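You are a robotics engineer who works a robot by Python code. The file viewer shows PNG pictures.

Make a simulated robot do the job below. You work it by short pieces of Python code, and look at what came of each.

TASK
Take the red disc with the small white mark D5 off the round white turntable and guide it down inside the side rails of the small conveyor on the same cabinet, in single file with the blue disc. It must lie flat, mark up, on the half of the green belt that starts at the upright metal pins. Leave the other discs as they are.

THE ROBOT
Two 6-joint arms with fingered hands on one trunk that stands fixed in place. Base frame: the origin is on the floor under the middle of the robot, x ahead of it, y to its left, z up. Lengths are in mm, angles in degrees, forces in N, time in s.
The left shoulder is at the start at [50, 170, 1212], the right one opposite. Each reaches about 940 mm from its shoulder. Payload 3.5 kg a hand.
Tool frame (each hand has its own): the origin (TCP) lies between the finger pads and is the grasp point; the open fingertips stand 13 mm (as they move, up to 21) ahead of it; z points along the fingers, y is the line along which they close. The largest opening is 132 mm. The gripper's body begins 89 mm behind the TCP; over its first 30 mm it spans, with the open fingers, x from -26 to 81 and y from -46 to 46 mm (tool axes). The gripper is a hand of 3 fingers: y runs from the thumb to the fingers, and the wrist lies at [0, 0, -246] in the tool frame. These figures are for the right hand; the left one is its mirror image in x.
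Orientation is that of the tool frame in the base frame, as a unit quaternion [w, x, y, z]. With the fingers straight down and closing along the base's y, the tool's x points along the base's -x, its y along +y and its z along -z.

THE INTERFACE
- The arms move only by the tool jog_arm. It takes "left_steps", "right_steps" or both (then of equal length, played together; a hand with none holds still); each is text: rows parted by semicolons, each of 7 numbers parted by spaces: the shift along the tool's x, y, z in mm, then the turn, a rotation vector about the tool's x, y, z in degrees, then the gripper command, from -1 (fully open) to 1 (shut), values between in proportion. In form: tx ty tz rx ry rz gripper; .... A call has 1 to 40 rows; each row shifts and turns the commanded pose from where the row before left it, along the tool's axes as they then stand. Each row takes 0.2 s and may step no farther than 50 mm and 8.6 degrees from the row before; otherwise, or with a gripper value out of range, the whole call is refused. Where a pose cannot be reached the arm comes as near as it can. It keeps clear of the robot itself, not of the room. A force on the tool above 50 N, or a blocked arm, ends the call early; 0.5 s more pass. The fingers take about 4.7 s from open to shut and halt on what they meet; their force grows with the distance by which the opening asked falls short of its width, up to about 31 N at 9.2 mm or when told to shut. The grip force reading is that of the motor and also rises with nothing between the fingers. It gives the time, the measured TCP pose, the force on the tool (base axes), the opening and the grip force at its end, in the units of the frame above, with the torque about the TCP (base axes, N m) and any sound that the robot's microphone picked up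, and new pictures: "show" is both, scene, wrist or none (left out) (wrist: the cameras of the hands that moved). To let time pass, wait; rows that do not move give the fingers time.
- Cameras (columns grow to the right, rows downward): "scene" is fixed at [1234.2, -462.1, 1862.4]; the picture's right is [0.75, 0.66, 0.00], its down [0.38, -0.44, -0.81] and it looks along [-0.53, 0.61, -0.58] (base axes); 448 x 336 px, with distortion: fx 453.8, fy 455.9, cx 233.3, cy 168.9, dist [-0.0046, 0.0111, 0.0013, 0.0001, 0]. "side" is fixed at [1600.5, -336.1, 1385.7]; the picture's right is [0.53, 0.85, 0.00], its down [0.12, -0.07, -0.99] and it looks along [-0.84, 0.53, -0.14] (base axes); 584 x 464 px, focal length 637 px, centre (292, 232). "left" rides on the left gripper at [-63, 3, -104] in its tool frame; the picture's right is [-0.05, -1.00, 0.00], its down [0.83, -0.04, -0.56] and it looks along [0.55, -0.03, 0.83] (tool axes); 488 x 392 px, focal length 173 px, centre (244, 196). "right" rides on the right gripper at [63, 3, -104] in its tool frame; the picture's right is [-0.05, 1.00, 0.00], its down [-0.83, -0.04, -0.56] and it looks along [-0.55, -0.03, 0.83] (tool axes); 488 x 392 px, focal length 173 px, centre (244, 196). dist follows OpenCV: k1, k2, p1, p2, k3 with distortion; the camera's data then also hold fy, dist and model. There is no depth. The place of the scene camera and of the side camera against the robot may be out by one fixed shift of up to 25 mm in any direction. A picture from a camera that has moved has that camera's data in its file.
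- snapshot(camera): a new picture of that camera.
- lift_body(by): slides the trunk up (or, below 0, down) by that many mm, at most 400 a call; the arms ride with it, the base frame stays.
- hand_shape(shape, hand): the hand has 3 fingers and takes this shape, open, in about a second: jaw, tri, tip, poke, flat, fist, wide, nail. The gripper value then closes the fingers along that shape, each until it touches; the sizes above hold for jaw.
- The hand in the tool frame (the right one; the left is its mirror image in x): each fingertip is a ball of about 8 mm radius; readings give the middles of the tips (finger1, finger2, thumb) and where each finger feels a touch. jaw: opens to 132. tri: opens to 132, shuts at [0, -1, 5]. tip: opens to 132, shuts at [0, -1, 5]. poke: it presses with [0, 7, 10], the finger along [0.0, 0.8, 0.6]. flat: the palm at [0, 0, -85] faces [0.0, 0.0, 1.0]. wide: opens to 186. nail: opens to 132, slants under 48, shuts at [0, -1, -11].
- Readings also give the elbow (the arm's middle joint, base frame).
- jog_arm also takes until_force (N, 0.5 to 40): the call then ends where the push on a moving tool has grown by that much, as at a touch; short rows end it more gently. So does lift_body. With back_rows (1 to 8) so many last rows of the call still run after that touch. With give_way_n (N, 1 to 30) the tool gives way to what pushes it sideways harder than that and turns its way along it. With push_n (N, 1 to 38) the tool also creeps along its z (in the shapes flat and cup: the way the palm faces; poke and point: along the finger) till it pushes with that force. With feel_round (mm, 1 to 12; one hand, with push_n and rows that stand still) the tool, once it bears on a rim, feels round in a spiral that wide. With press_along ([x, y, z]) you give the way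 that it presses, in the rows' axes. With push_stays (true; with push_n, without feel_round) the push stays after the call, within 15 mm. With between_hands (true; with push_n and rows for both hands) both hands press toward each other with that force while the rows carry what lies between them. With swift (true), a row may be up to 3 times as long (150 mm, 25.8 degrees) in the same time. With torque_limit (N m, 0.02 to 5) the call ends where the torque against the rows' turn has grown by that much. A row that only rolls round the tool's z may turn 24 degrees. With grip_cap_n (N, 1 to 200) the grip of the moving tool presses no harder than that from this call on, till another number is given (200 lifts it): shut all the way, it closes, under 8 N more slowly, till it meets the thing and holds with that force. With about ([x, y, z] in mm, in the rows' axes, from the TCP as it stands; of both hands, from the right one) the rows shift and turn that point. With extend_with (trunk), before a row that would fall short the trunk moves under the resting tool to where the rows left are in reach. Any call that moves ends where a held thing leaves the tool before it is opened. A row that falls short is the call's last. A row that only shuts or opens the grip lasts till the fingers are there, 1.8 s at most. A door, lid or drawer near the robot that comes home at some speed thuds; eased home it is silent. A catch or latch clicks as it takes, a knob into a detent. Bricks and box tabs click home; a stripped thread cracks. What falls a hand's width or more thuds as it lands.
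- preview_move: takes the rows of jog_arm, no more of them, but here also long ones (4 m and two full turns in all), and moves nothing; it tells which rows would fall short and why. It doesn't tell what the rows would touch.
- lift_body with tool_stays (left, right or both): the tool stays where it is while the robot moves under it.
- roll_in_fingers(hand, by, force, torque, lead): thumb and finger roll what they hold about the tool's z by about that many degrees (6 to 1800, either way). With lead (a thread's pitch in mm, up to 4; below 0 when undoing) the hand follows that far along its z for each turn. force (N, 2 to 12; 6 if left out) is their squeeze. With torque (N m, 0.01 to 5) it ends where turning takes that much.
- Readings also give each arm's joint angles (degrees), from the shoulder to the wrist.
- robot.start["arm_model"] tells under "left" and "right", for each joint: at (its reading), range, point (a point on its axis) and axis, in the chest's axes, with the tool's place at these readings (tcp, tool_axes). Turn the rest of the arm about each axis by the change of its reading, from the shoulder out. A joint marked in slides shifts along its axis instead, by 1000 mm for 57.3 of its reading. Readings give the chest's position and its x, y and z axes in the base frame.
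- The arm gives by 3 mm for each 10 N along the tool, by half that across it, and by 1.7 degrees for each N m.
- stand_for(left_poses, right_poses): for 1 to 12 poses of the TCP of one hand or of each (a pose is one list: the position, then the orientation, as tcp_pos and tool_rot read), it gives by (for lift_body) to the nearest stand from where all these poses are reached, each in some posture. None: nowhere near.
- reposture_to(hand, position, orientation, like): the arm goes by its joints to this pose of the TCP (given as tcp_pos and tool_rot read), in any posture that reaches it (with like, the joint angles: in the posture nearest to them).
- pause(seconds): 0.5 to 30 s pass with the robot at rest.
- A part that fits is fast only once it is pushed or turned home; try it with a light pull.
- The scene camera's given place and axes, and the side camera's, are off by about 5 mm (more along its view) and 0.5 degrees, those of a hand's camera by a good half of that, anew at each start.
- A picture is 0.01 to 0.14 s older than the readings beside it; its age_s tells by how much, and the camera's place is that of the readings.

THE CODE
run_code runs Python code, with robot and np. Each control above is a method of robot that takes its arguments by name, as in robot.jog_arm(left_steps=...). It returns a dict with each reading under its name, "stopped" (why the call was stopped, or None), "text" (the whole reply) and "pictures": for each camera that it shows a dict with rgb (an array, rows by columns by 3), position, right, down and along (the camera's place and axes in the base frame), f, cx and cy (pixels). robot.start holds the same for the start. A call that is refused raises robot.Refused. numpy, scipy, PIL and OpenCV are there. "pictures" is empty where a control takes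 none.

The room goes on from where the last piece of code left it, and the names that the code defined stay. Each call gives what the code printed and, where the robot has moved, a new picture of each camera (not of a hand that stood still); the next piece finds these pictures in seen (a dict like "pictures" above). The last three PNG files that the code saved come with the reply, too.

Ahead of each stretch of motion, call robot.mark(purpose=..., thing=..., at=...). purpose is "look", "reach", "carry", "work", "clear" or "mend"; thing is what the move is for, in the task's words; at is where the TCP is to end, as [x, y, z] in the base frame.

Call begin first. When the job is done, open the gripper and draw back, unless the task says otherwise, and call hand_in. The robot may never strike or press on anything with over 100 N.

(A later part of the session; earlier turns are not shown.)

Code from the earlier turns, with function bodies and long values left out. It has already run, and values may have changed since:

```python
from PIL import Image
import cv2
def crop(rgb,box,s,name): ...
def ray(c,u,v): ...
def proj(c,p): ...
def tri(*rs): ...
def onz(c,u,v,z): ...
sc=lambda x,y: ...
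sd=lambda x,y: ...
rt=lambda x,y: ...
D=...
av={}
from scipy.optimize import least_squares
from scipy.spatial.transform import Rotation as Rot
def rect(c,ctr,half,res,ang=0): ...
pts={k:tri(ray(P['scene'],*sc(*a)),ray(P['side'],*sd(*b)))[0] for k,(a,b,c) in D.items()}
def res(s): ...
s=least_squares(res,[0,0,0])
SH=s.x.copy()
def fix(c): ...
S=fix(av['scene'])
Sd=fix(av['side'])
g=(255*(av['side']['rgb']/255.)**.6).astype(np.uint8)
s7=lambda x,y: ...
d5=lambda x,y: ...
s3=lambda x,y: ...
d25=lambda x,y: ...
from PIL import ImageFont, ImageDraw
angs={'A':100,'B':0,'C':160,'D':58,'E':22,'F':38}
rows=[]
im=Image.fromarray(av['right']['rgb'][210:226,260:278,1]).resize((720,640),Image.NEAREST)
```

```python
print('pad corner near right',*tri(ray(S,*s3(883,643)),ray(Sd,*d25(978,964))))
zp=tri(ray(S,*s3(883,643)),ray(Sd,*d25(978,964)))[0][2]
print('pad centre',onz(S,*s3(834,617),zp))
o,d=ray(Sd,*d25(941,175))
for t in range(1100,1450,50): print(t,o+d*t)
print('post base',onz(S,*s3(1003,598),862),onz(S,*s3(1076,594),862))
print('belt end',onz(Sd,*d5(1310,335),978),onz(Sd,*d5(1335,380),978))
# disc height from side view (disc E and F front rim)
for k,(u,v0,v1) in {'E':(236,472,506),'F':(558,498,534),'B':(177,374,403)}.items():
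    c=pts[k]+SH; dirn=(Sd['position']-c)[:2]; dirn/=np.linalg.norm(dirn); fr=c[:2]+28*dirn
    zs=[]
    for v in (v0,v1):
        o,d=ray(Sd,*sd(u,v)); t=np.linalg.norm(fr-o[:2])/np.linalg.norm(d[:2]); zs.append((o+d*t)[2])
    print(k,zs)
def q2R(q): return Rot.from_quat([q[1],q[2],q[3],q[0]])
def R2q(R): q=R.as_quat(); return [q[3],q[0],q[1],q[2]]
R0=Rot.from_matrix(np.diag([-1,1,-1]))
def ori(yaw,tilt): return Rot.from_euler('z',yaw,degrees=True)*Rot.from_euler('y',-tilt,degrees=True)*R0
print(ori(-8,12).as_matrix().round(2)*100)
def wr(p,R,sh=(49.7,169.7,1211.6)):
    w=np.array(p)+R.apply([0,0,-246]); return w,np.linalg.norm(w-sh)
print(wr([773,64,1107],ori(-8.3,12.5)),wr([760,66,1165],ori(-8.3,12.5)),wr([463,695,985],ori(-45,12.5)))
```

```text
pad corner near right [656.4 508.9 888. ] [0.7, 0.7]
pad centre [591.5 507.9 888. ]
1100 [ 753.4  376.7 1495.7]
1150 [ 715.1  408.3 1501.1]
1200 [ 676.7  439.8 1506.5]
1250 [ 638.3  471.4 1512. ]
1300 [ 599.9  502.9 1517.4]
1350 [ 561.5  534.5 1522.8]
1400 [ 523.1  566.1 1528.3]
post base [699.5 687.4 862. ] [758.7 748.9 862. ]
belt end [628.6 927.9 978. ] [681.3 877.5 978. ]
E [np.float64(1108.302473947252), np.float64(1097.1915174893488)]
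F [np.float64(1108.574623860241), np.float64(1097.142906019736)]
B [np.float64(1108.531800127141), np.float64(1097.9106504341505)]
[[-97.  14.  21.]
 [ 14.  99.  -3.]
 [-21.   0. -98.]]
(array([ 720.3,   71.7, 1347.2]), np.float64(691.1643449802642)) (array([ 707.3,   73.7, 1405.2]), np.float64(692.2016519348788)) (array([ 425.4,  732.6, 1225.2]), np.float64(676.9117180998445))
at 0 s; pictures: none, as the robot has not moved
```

```python
def circ(c,r,n=90):
    a=np.linspace(0,2*np.pi,n); return np.asarray(c)+r*np.stack([np.cos(a),np.sin(a),0*a],1)
def overlay(c,box,sc_,curves,name,gamma=1):
    g=(255*(c['rgb']/255.)**gamma).astype(np.uint8)
    im=Image.fromarray(g).crop(box); im=im.resize((int(im.width*sc_),int(im.height*sc_)),Image.BICUBIC)
    dr=ImageDraw.Draw(im)
    for pts_,col in curves:
        uv=(proj(c,pts_)+.5-box[:2])*sc_
        for u,v in np.atleast_2d(uv): dr.ellipse((u-1,v-1,u+1,v+1),fill=col)
    im.save(name)
cur=[]
for k in 'BEFC':
    c=onz(Sd,*sd(*D[k][1]),1110); c0=pts[k]+SH
    o,d=ray(Sd,*sd(*D[k][1])); c=o+d*((c0-o)@d)
    cur+=[(circ(c,27.5,50),'yellow'),(circ(c-[0,0,15],27.5,50),'cyan')]
overlay(Sd,(185,310,345,385),9,cur,'a.png',.7)
```

```text
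at 0 s; pictures: a.png
```

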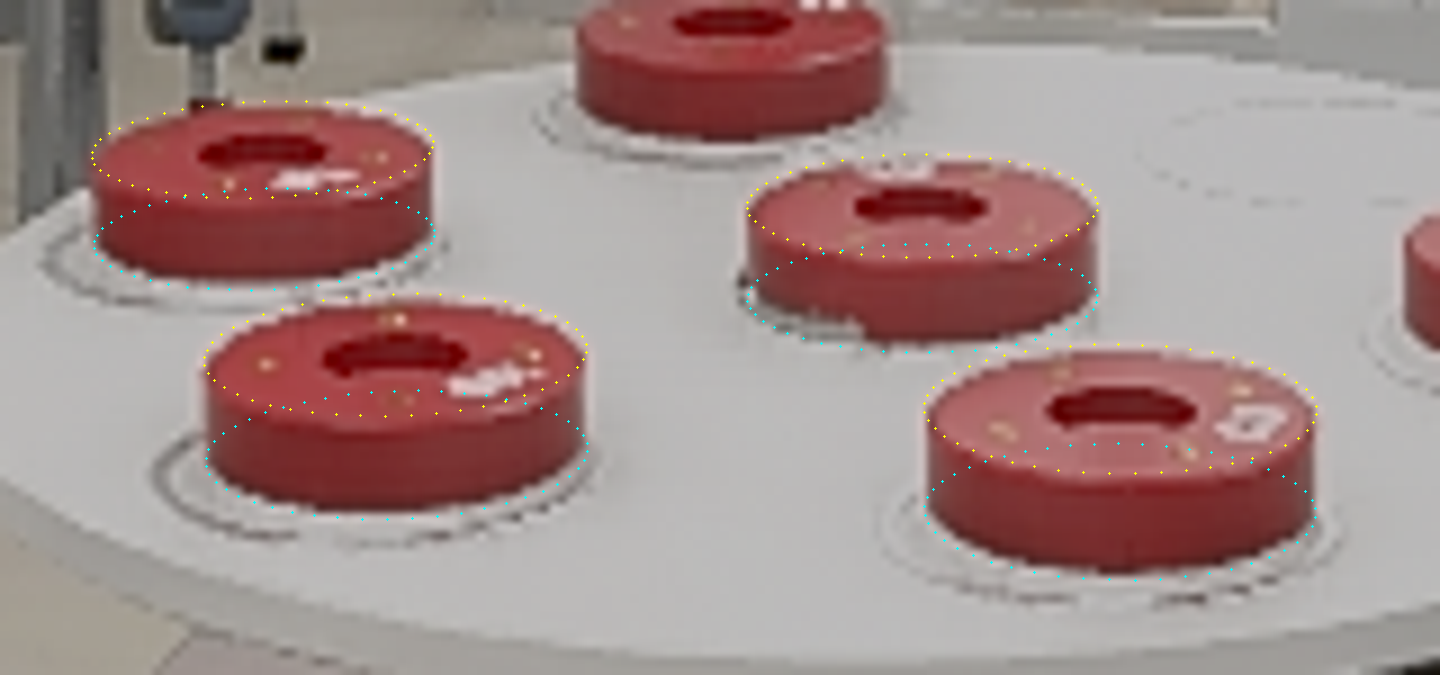

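```python
from scipy.spatial.transform import Slerp
from scipy.interpolate import CubicSpline
last=robot.start
def pose(h,r=None):
    r=r or last
    return np.array(r[h+'_tcp_pos'],float),q2R(r[h+'_tool_rot'])
def rows_from(p0,R0_,poses,grips):
    out=[];p,R=p0,R0_
    if np.isscalar(grips): grips=[grips]*len(poses)
    for (p1,R1),g in zip(poses,grips):
        t=R.inv().apply(p1-p); rv=(R.inv()*R1).as_rotvec(degrees=True)
        out.append(' '.join('%.3f'%x for x in [*t,*rv,g])); p,R=p1,R1
    return '; '.join(out)
ease=lambda t:t*t*(3-2*t)
def bez(cp,t):
    cp=[np.array(c,float) for c in cp]
    while len(cp)>1: cp=[a+(b-a)*t for a,b in zip(cp,cp[1:])]
    return cp[0]
def path(cp,Ra,Rb,n,e=ease):
    sl=Slerp([0,1],Rot.concatenate([Ra,Rb]))
    return [(bez(cp,e(t)),sl(min(1,e(t)))) for t in np.arange(1,n+1)/n]
gw=lambda w:1-2*w/132
pl,Rl=pose('left'); pr,Rr=pose('right')
RG=ori(-8.3,12); hov=np.array([763,65.5,1156.])
PL=path([pl,[685,168,1175],[735,80,1170],hov],Rl,RG,14)
PR=path([pr,[655,-115,1255]],Rr,Rr,9); PR+=[PR[-1]]*5
ls=rows_from(pl,Rl,PL,gw(82)); rs=rows_from(pr,Rr,PR,-1)
for p,R in PL: print(p,wr(p,R)[1].round(0))
print(robot.preview_move(left_steps=ls,right_steps=rs)['text'])
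```

```text
[ 683.4  170.6 1120.6] 652.0
[ 684.   169.6 1127.1] 652.0
[ 685.8  166.5 1135.8] 653.0
[ 689.5  160.3 1145.1] 655.0
[ 695.4  150.6 1153.4] 658.0
[ 703.5  137.6 1159.8] 663.0
[ 713.3  122.5 1163.7] 669.0
[ 724.   107.1 1165.1] 676.0
[ 734.6   93.  1164.6] 682.0
[ 744.3   81.6 1162.9] 687.0
[ 752.3   73.4 1160.5] 691.0
[ 758.2   68.6 1158.2] 693.0
[ 761.8   66.2 1156.6] 694.0
[ 763.    65.5 1156. ] 695.0
every row is in reach
left fingertips at the last pose, as now bent (base frame): [[785.0, 136.0, 1155.0], [762.0, 140.0, 1150.0], [752.0, -9.0, 1153.0]]
right fingertips at the last pose, as now bent (base frame): [[643.0, -41.0, 1252.0], [667.0, -41.0, 1252.0], [655.0, -190.0, 1253.0]]
at 0 s; pictures: scene, side
```

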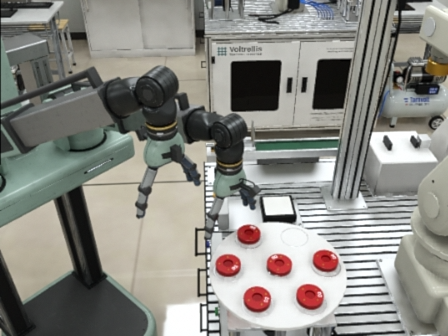

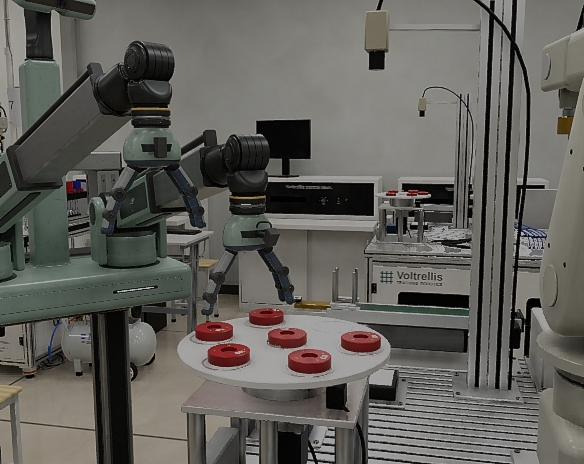

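```python
robot.mark(purpose='reach',thing='red disc with the mark D5',at=hov.tolist())
last=robot.jog_arm(left_steps=ls,right_steps=rs,show='wrist'); print(last['text'])
def avg(cam,n=4):
    ims=[]
    for i in range(n):
        r=robot.snapshot(camera=cam); ims.append(r['pictures'][cam]['rgb'].astype(float))
    c=dict(r['pictures'][cam]); c['rgb']=np.mean(ims,0).round().astype(np.uint8); return c
L1=avg('left'); R1=avg('right')
crop(L1['rgb'],(100,0,400,220),5,'a.png')
```

```text
t: 4.0
left_tcp_pos: [761.9, 64.7, 1155.8]
left_tool_rot: [0.105, 0.072, 0.992, -0.006]
left_force: [-1.1, -0.2, 1.0]
left_wrist_torque: [-0.04, 0.02, -0.03]
left_grip_width: 79.1
left_gripper_force: 0.0
left_shape: jaw
left_fingertips: [[-11.5, 47.9, 4.6], [12.9, 47.9, 5.3], [0.5, -50.0, 4.2]]
left_joint angles: [-8.5, 105.6, 0.0, 15.7, -0.1, -93.6, 90.1]
left_elbow: [617.3, 82.6, 1369.3]
right_tcp_pos: [656.3, -114.2, 1255.1]
right_tool_rot: [0.005, -0.001, 1.0, 0.0]
right_force: [-0.2, -0.7, -0.1]
right_wrist_torque: [0.03, 0.01, 0.0]
right_grip_width: 132.1
right_gripper_force: 0.2
right_shape: jaw
right_fingertips: [[12.4, 74.4, 5.0], [-12.4, 73.7, 5.0], [-0.6, -74.5, 4.3]]
right_joint angles: [-5.3, 115.7, 0.0, 14.4, 0.0, -115.0, -84.8]
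right_elbow: [562.6, -121.5, 1459.3]
left joints allow a turn about the tool's z of: [260.0, -80.0]
right joints allow a turn about the tool's z of: [250.0, -80.0]
trunk travel left (down, up): [-697.0, 13.0]
chest position: [0.2, -0.4, 1210.8]
chest axes: [[1.0, 0.0, -0.0004], [0.0, 1.0, 0.0], [0.0004, 0.0, 1.0]]
at 4 s; pictures: scene, right, left, side, a.png
```

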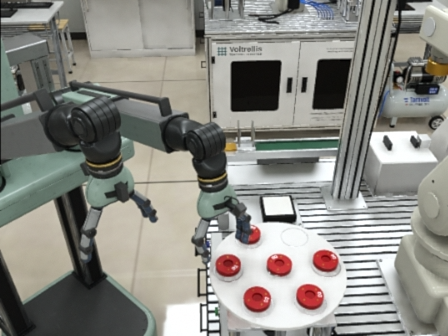

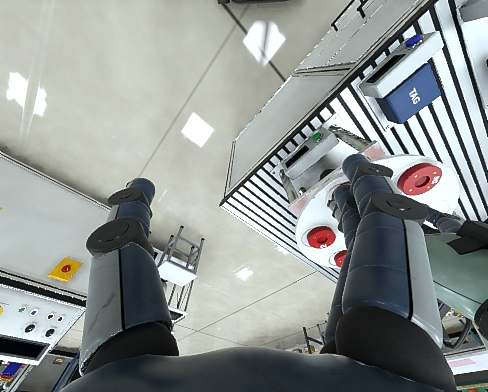

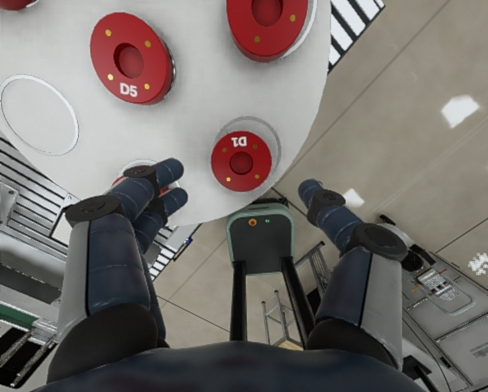

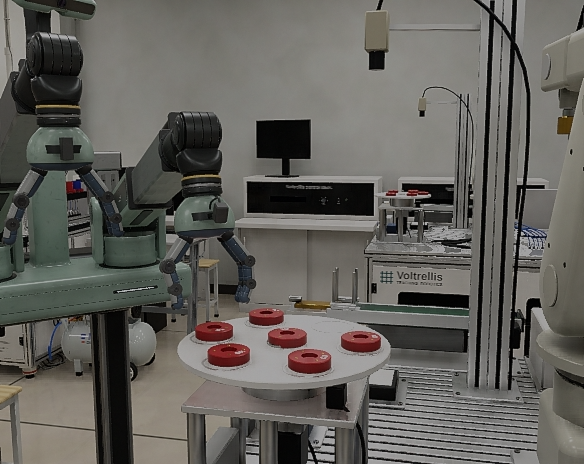

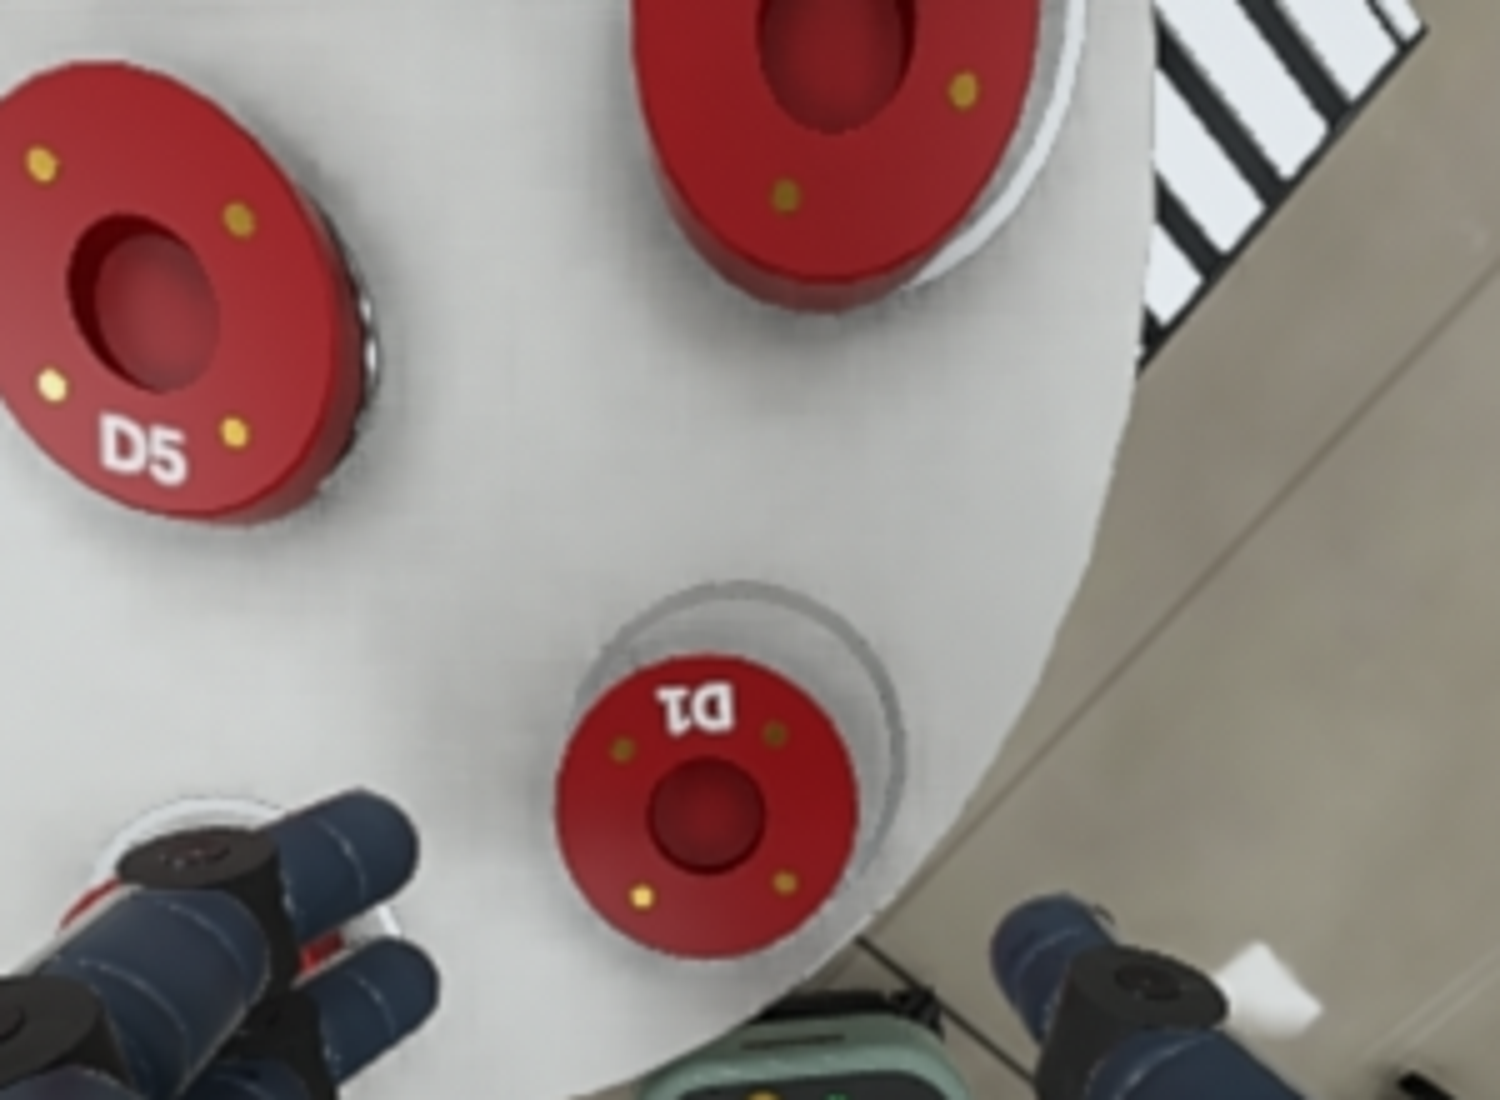

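```python
def dots(c,ctr,half=30,res=.25):
    im=rect(c,ctr,half,res).astype(float)
    y=im[...,1]-im[...,2]
    n=im.shape[0]; g=(np.arange(n)-n/2+.5)*res; U,V=np.meshgrid(g,g); rr=np.hypot(U,V)
    y=cv2.GaussianBlur(y,(0,0),3)*((rr>13)&(rr<26)); out=[]; y0=y.copy()
    for i in range(4):
        j=np.unravel_index(y.argmax(),y.shape); m=np.hypot(U-U[j],V-V[j])<5
        w=np.clip(y0-0.5*y0[j],0,None)*m
        if y0[j]>8:
            p=np.asarray(ctr)+[(w*U).sum()/w.sum(),-(w*V).sum()/w.sum(),0]; out.append((p,proj(c,p),y0[j]))
        y[np.hypot(U-U[j],V-V[j])<12]=0
    return out
np.set_printoptions(precision=2,suppress=True)
C0={k:pts[k]+SH for k in pts}
for k in C0: C0[k][2]=1109.5
for nm,c,ks in [('L0',av['left'],'A'),('L1',L1,'BC'),('R0',av['right'],'BCE'),('R1',R1,'AE'),('S',S,'ABCDEF')]:
    for k in ks:
        o=dots(c,C0[k]); p=np.array([x[0] for x in o]); m=p.mean(0)
        print(nm,k,len(o),m,np.linalg.norm(p-m,axis=1),np.sort(np.degrees(np.arctan2(*(p-m)[:,1::-1].T))%90))
```

```text
L0 A 4 [ 743.99  170.11 1109.5 ] [19.77 19.77 19.77 19.64] [54.86 54.86 55.03 55.41]
L1 B 4 [ 771.31   67.82 1109.5 ] [19.72 19.62 19.63 19.69] [45.09 45.11 45.15 45.17]
L1 C 4 [ 857.63  145.61 1109.5 ] [19.64 19.57 19.61 19.42] [26.35 26.62 26.83 26.91]
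R0 B 4 [ 774.46   62.7  1109.5 ] [19.36 19.5  19.8  19.24] [43.12 43.7  44.41 44.44]
R0 C 4 [ 859.39  139.03 1109.5 ] [19.3  19.24 18.84 19.49] [26.53 26.75 27.32 27.71]
R0 E 4 [ 881.13   33.04 1109.5 ] [19.85 19.55 18.99 19.42] [63.39 64.44 64.83 65.91]
R1 A 4 [ 746.26  174.87 1109.5 ] [19.4  19.55 18.73 19.9 ] [52.59 54.24 54.69 56.01]
R1 E 4 [ 880.91   38.73 1109.5 ] [19.65 19.35 18.84 19.42] [64.04 64.49 65.39 65.76]
S A 2 [ 758.35  169.   1109.5 ] [13.48 13.48] [9.37 9.37]
S B 4 [ 772.     62.99 1109.5 ] [18.94 19.1  18.94 18.43] [43.33 44.71 44.74 45.37]
S C 4 [ 855.64  137.54 1109.5 ] [19.18 19.18 19.29 19.06] [26.18 26.51 26.66 27.02]
S D 4 [ 925.21  214.86 1109.5 ] [19.16 18.85 18.97 18.91] [13.98 14.55 14.71 14.92]
S E 4 [ 876.69   34.49 1109.5 ] [19.14 19.1  19.05 19.23] [64.42 64.68 64.96 65.09]
S F 4 [ 953.26  110.15 1109.5 ] [19.13 19.11 18.99 18.58] [84.25 84.31 84.67 85.89]
at 4 s; pictures: none, as the robot has not moved
```

```python
def tips(h,r):
    p,R=pose(h,r); return p+R.apply(np.array(r[h+'_fingertips']))
def ball(c,p,r=8,n=40):
    d=p-c['position']; L=np.linalg.norm(d); d=d/L; a=np.cross(d,[0.3,0.5,.8]); a/=np.linalg.norm(a); b=np.cross(d,a)
    t=np.linspace(0,2*np.pi,n); rr=r*L/np.sqrt(L*L-r*r)
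    return p+rr*(np.cos(t)[:,None]*a+np.sin(t)[:,None]*b)
def half(c):
    c=dict(c); c['cx']-=.5; c['cy']-=.5; return c
r1=last
S1=fix(avg('scene')); Sd1=fix(avg('side'))
overlay(half(L1),(110,140,370,230),6,[(ball(L1,t),'yellow') for t in tips('left',r1)],'t1.png',.7)
overlay(half(av['left']),(110,140,370,230),6,[(ball(av['left'],t),'yellow') for t in tips('left',robot.start)],'t2.png',.7)
Image.fromarray(np.vstack([np.array(Image.open('t1.png')),np.array(Image.open('t2.png'))])).save('a.png')
overlay(Sd1,(0,190,280,325),5.5,[(ball(Sd1,t,n=20),'yellow') for t in [*tips('left',r1),*tips('right',r1)]],'b.png',.6)
overlay(S1,(70,195,270,275),7.5,[(ball(S1,t,n=20),'yellow') for t in [*tips('left',r1),*tips('right',r1)]],'c.png',.7)
```

```text
at 4 s; pictures: a.png, b.png, c.png
```

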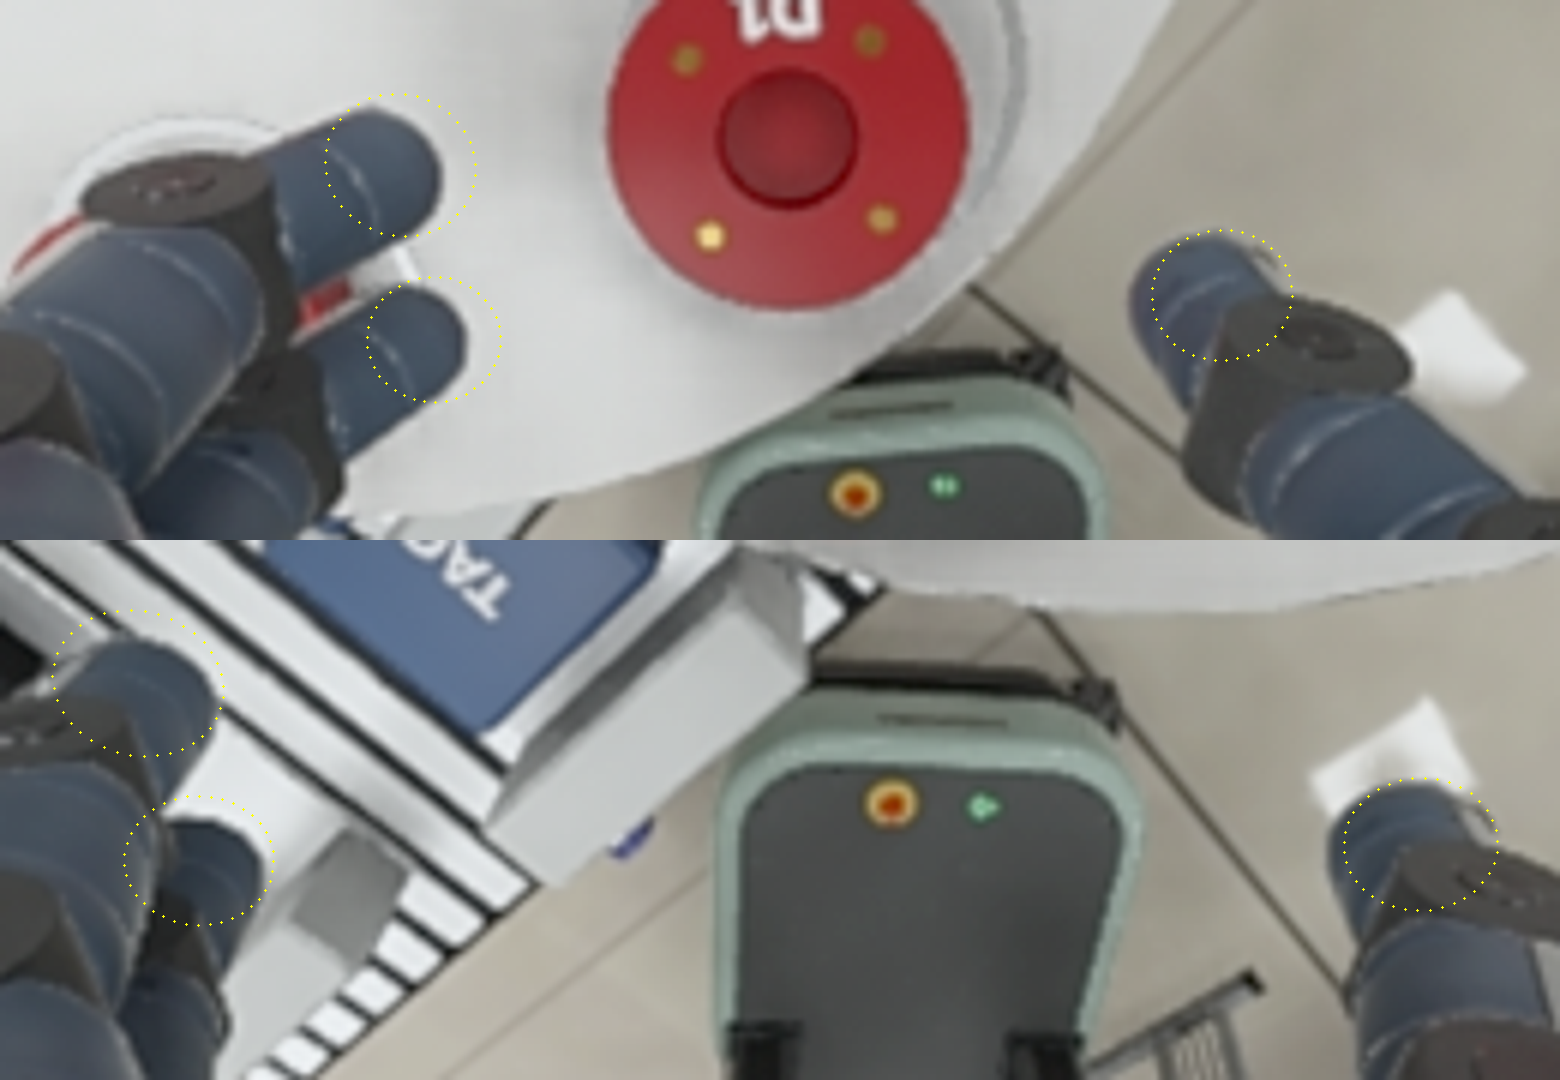

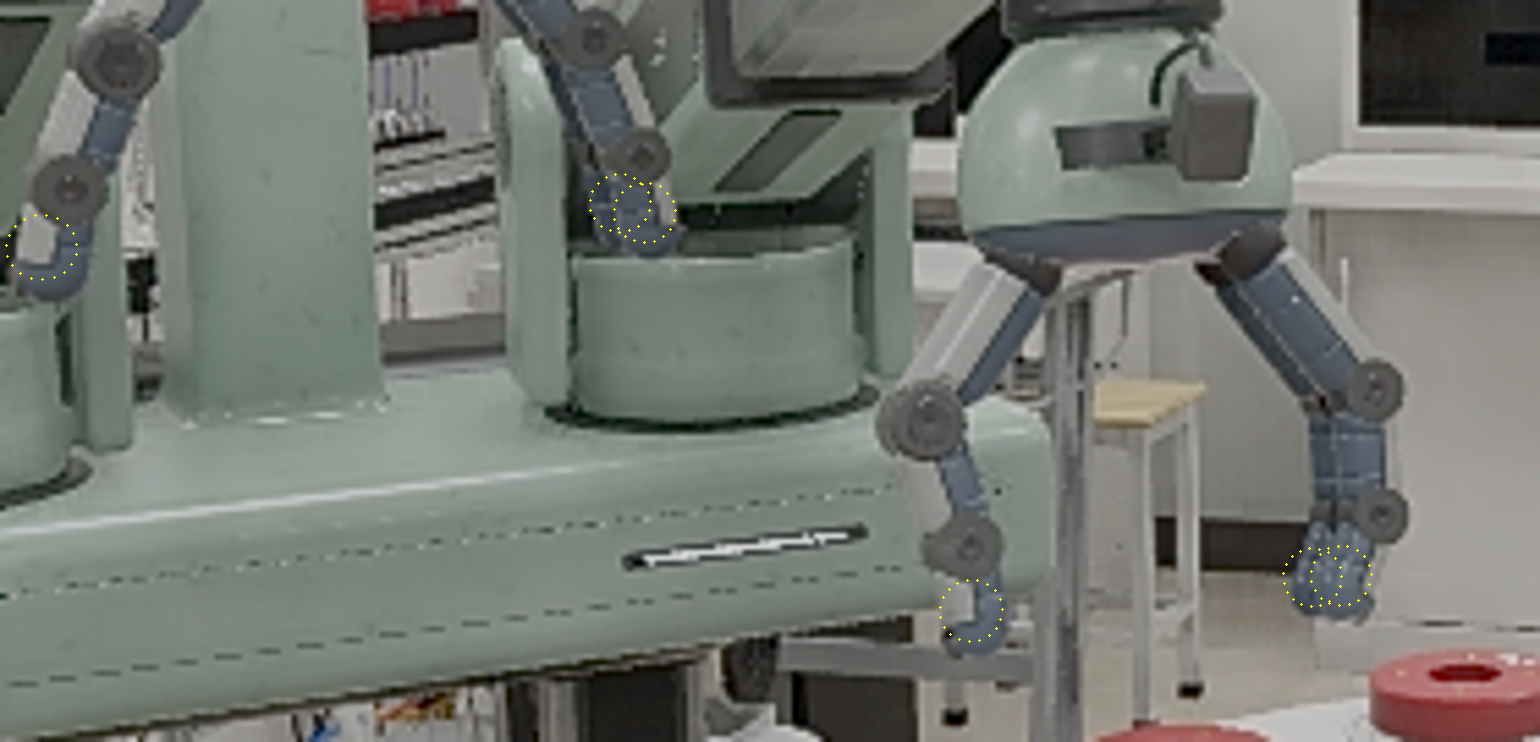

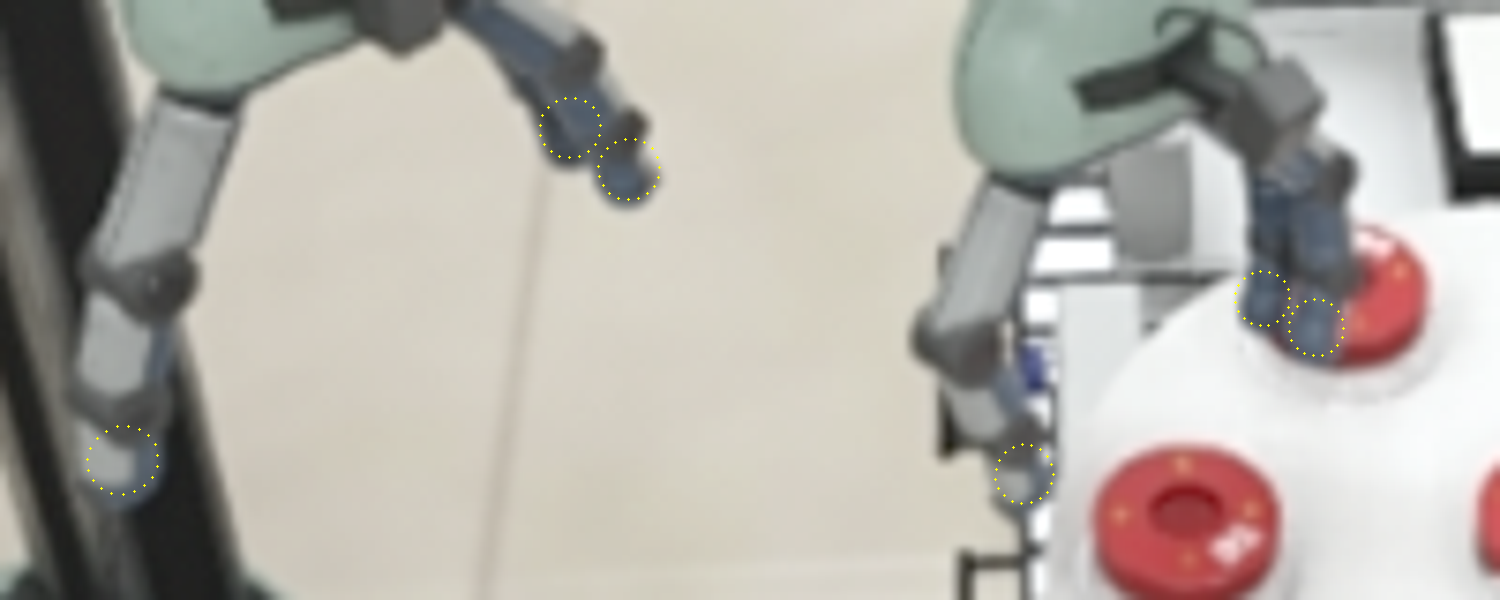

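```python
TH=31
def gori(yaw,th=TH,psi=11.0): return ori(yaw,th)*Rot.from_euler('z',psi,degrees=True)
RG=gori(-2.2)
T=np.array([[-11.7,34,4.8],[12.6,34,5.2],[0.5,-36,4.2]]); M=(T[1]+T[2])/2
print(RG.apply(T-M))
pc=np.array([856,140,1109.3]); pg=pc-RG.apply(M); hov=pg+RG.apply([0,0,-32])
print(pg,wr(pg,RG),hov,wr(hov,RG))
u=RG.apply(T[1]-T[2]); print('pinch azimuth',np.degrees(np.arctan2(u[1],u[0])))
pl,Rl=pose('left')
PL=path([pl,(pl+hov)/2+[0,0,12],hov],Rl,RG,9)
ls=rows_from(pl,Rl,PL,gw(82))
for p,R in PL: print(p,wr(p,R)[1].round(0))
print(robot.preview_move(left_steps=rows_from(pl,Rl,PL+[(pg,RG)],gw(82)))['text'])
for yaw in (-35,-25,-15):
  for s_ in (95,110):
    R=gori(yaw); p=np.array([388.7+s_*.707,620.9+s_*.707,985])-R.apply(M); print(yaw,s_,wr(p,R))
```

```text
[[ 22.3   30.04  12.58]
 [  2.25  35.45  -0.05]
 [ -2.25 -35.45   0.05]]
[ 859.24  139.61 1116.74] (array([ 732.64,  144.47, 1327.6 ]), np.float64(693.1765897588571)) [ 842.77  140.24 1144.17] (array([ 716.17,  145.1 , 1355.03]), np.float64(682.1692861074819))
pinch azimuth 86.36212287124381
[ 764.67   67.29 1156.2 ] 693.0
[ 772.11   74.23 1156.98] 692.0
[ 782.87   84.28 1157.39] 691.0
[ 795.62   96.2  1156.78] 689.0
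[ 809.05  108.74 1154.85] 687.0
[ 821.81  120.66 1151.79] 685.0
[ 832.57  130.71 1148.28] 683.0
[ 840.    137.65 1145.36] 682.0
[ 842.77  140.24 1144.17] 682.0
every row is in reach
left fingertips at the last pose, as now bent (base frame): [[882.0, 184.0, 1124.0], [862.0, 189.0, 1112.0], [852.0, 91.0, 1110.0]]
-35 95 (array([ 354.59,  758.65, 1203.3 ]), np.float64(663.2420751874365))
-35 110 (array([ 365.2 ,  769.26, 1203.3 ]), np.float64(677.5495244054958))
-25 95 (array([ 343.87,  739.99, 1203.3 ]), np.float64(641.7471096061624))
-25 110 (array([ 354.48,  750.6 , 1203.3 ]), np.float64(656.0484556490411))
-15 95 (array([ 336.56,  719.76, 1203.3 ]), np.float64(620.4169185198834))
-15 110 (array([ 347.16,  730.36, 1203.3 ]), np.float64(634.7385300606633))
at 4 s; pictures: scene, side
```

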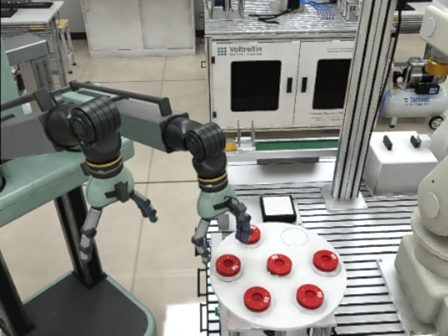

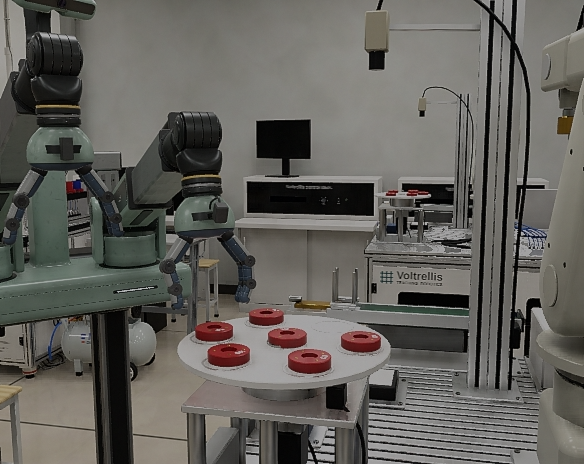

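```python
robot.mark(purpose='reach',thing='red disc with the mark D5',at=hov.tolist())
last=robot.jog_arm(left_steps=ls,show='wrist'); print(last['text']); r2=last
L2=avg('left'); S2=fix(avg('scene')); Sd2=fix(avg('side')); R2=avg('right')
for k in C0: C0[k][2]=1112.8
for nm,c,ks in [('L0',av['left'],'A'),('L1',L1,'BC'),('L2',L2,'CDEF')]:
    for k in ks:
        o=dots(half(c),C0[k]+[0,3,0]); p=np.array([x[0] for x in o]); m=p.mean(0)
        print(nm,k,len(o),m,np.linalg.norm(p-m,axis=1))
overlay(half(L2),(90,20,400,240),5,[(ball(L2,t),'yellow') for t in tips('left',r2)],'a.png',.8)
overlay(Sd2,(200,250,360,380),8,[(ball(Sd2,t-[0,0,3.3],n=20),'yellow') for t in tips('left',r2)],'b.png',.6)
```

```text
t: 6.2
left_tcp_pos: [844.3, 140.2, 1147.1]
left_tool_rot: [0.264, 0.111, 0.958, 0.017]
left_force: [-0.1, 0.1, 0.2]
left_wrist_torque: [0.0, -0.03, -0.03]
left_grip_width: 79.1
left_gripper_force: 0.0
left_shape: jaw
left_fingertips: [[-11.5, 47.9, 4.6], [12.9, 47.9, 5.3], [0.5, -50.0, 4.2]]
left_joint angles: [-2.1, 102.4, 0.0, 15.1, 0.3, -71.7, 78.9]
left_elbow: [619.6, 149.3, 1335.7]
right_tcp_pos: [656.4, -114.0, 1255.1]
right_tool_rot: [0.005, -0.001, 1.0, 0.0]
right_force: [0.0, -0.1, 1.3]
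right_wrist_torque: [0.0, 0.04, 0.0]
right_grip_width: 132.1
right_gripper_force: 0.0
right_shape: jaw
right_fingertips: [[12.4, 74.4, 5.0], [-12.4, 73.7, 5.0], [-0.6, -74.5, 4.3]]
right_joint angles: [-5.3, 115.7, 0.0, 14.4, 0.0, -115.0, -84.8]
right_elbow: [562.6, -121.5, 1459.3]
left joints allow a turn about the tool's z of: [250.0, -90.0]
trunk travel left (down, up): [-697.0, 13.0]
chest position: [0.3, -0.2, 1210.8]
chest axes: [[1.0, 0.0, -0.0005], [0.0, 1.0, -0.0001], [0.0005, 0.0001, 1.0]]
L0 A 4 [ 743.83  169.94 1112.8 ] [19.24 19.22 19.24 19.1 ]
L1 B 4 [ 771.44   67.32 1112.8 ] [19.34 19.26 19.27 19.31]
L1 C 4 [ 856.2   143.76 1112.8 ] [19.35 19.41 19.3  19.19]
L2 C 4 [ 852.42  132.49 1112.8 ] [22.04  8.81 14.9   6.45]
L2 D 4 [ 925.16  219.92 1112.8 ] [19.21 19.28 19.3  19.28]
L2 E 4 [ 876.36   36.7  1112.8 ] [19.26 19.2  19.14 19.15]
L2 F 4 [ 953.73  113.98 1112.8 ] [19.26 19.27 19.22 19.29]
at 6 s; pictures: scene, left, side, a.png, b.png
```

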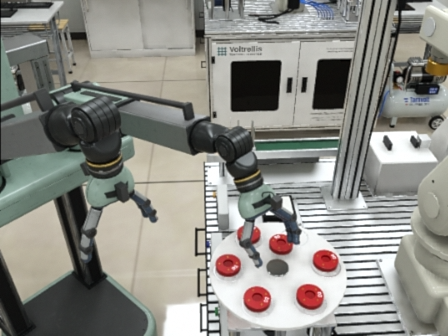

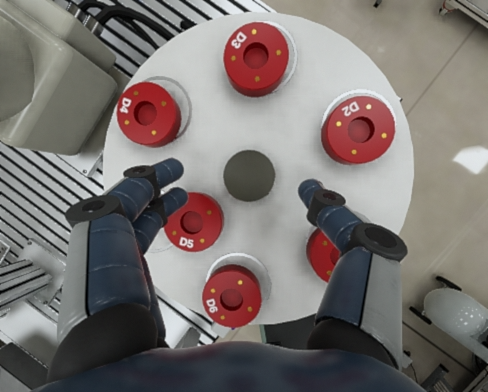

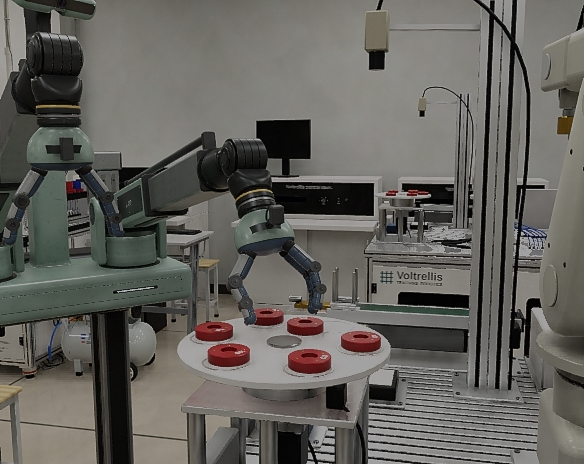

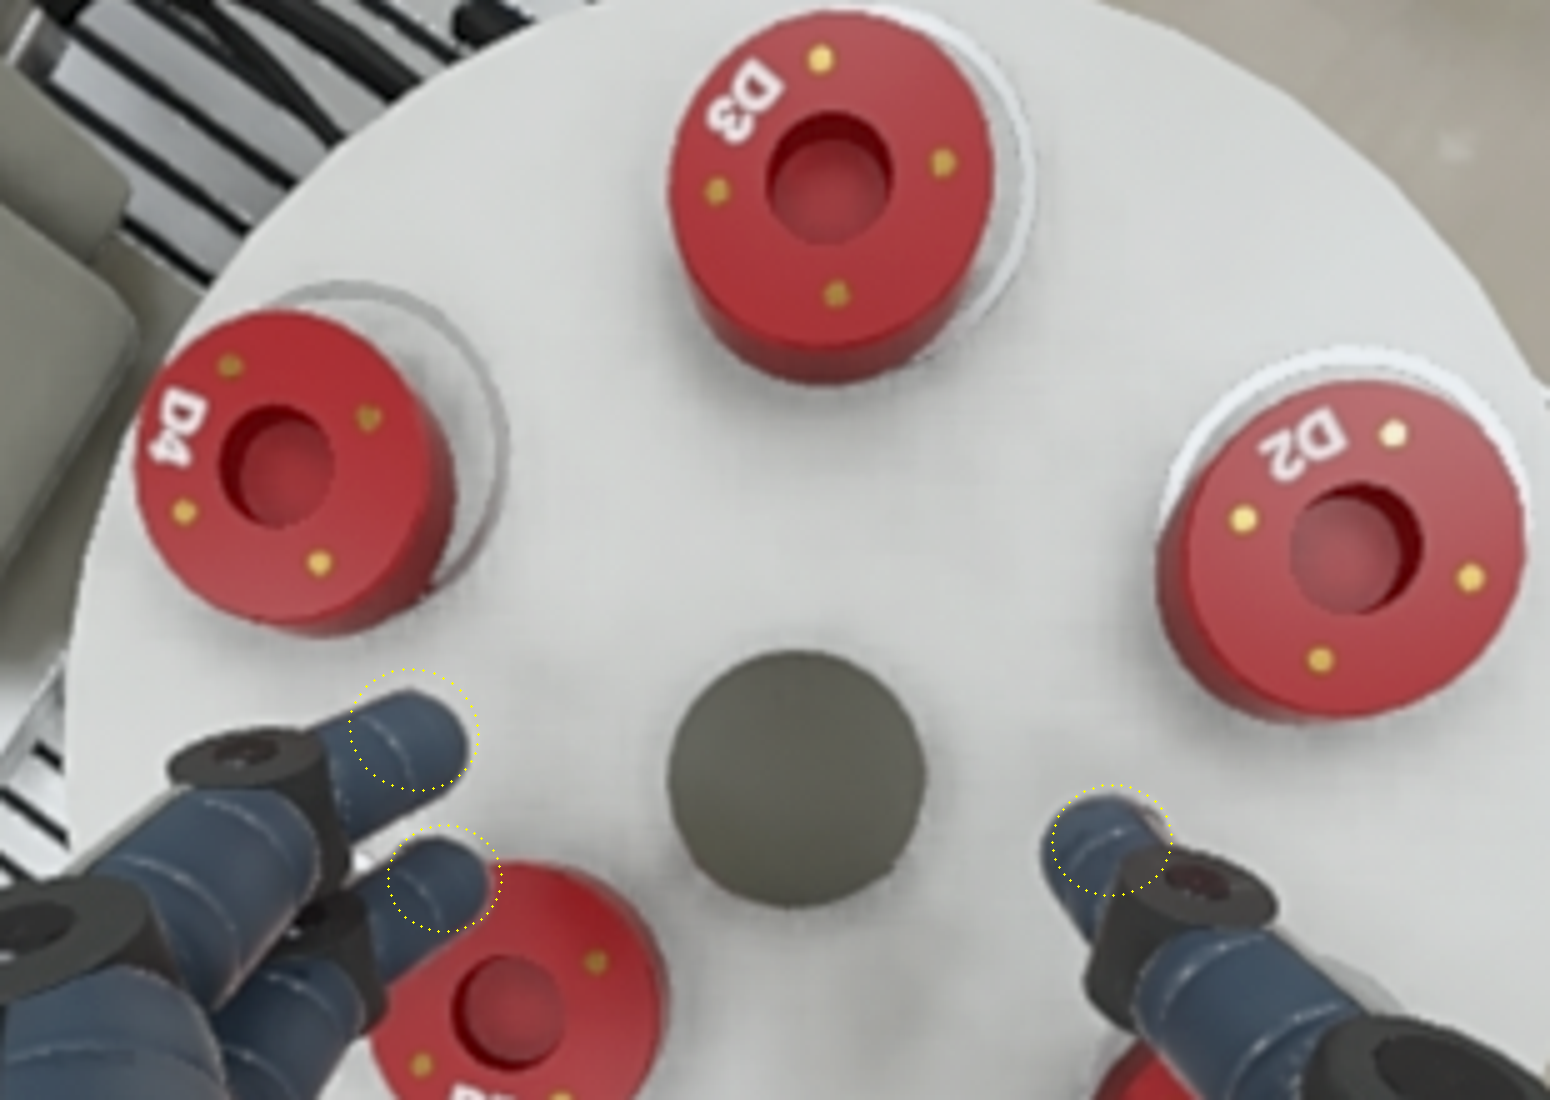

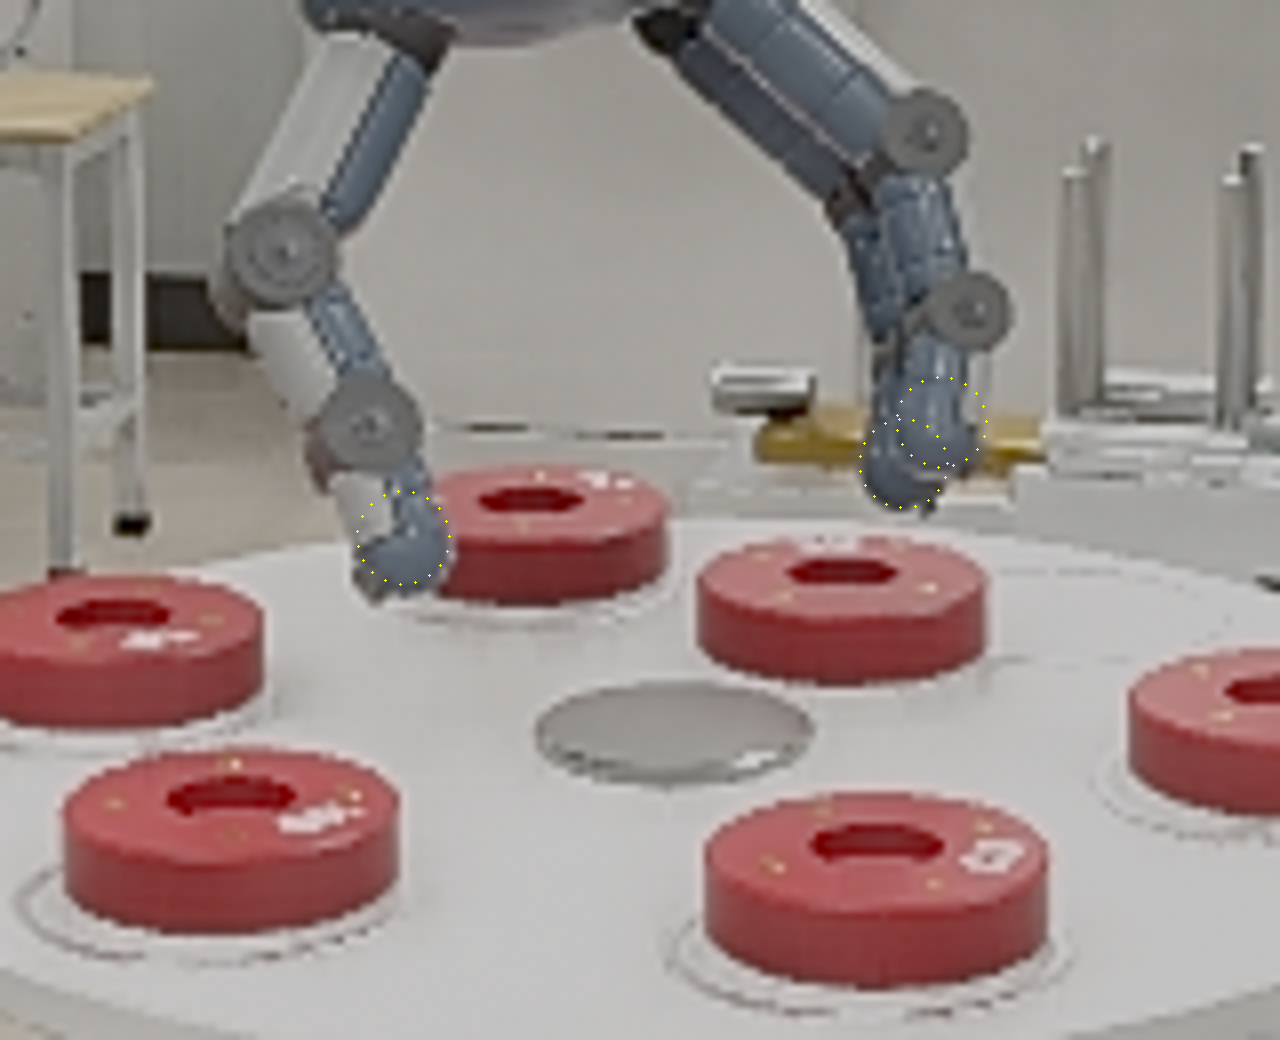

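```python
import time
c5=onz(half(L2),193,222,1112.8); print(c5)
for i in range(2):
    time.sleep(1)
    c=avg('left',2); o=dots(half(c),c5); print([ (x[0],round(x[2])) for x in o])
def hole(c,ctr,name=None):
    im=rect(c,ctr,40,.125)
    if name:
        I=Image.fromarray(im); d=ImageDraw.Draw(I)
        for r in (27.5,10.7): d.ellipse((320-r*8,320-r*8,320+r*8,320+r*8),outline='yellow')
        I.save(name)
p=np.array([x[0] for x in o]); 
f=least_squares(lambda m:np.linalg.norm(p[:,:2]-m,axis=1)-19.25,c5[:2],loss='cauchy',f_scale=.3); print(f.x,f.fun)
c5=np.array([*f.x,1112.8]); hole(half(c),c5,'a.png')
def up(c): c=dict(c); c['position']=c['position']+[0,0,3.3]; return c
o=dots(up(S2),c5-[0,5,0]); p=np.array([x[0] for x in o]); print('scene',p,p.mean(0))
crop(c['rgb'],(130,150,330,340),6,'b.png')
```

```text
[ 819.89  193.35 1112.8 ]
[(array([ 801.92,  188.19, 1112.8 ]), 70), (array([ 812.86,  213.14, 1112.8 ]), 55), (array([ 826.83,  177.14, 1112.8 ]), 45)]
[(array([ 801.91,  188.21, 1112.8 ]), 68), (array([ 812.84,  213.15, 1112.8 ]), 54), (array([ 826.84,  177.16, 1112.8 ]), 42)]
[819.86 195.16] [-0.    0.06  0.06]
scene [[ 803.46  184.29 1112.8 ]
 [ 814.36  208.69 1112.8 ]
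 [ 839.59  196.95 1112.8 ]
 [ 828.15  173.12 1112.8 ]] [ 821.39  190.76 1112.8 ]
at 6 s; pictures: a.png, b.png
```

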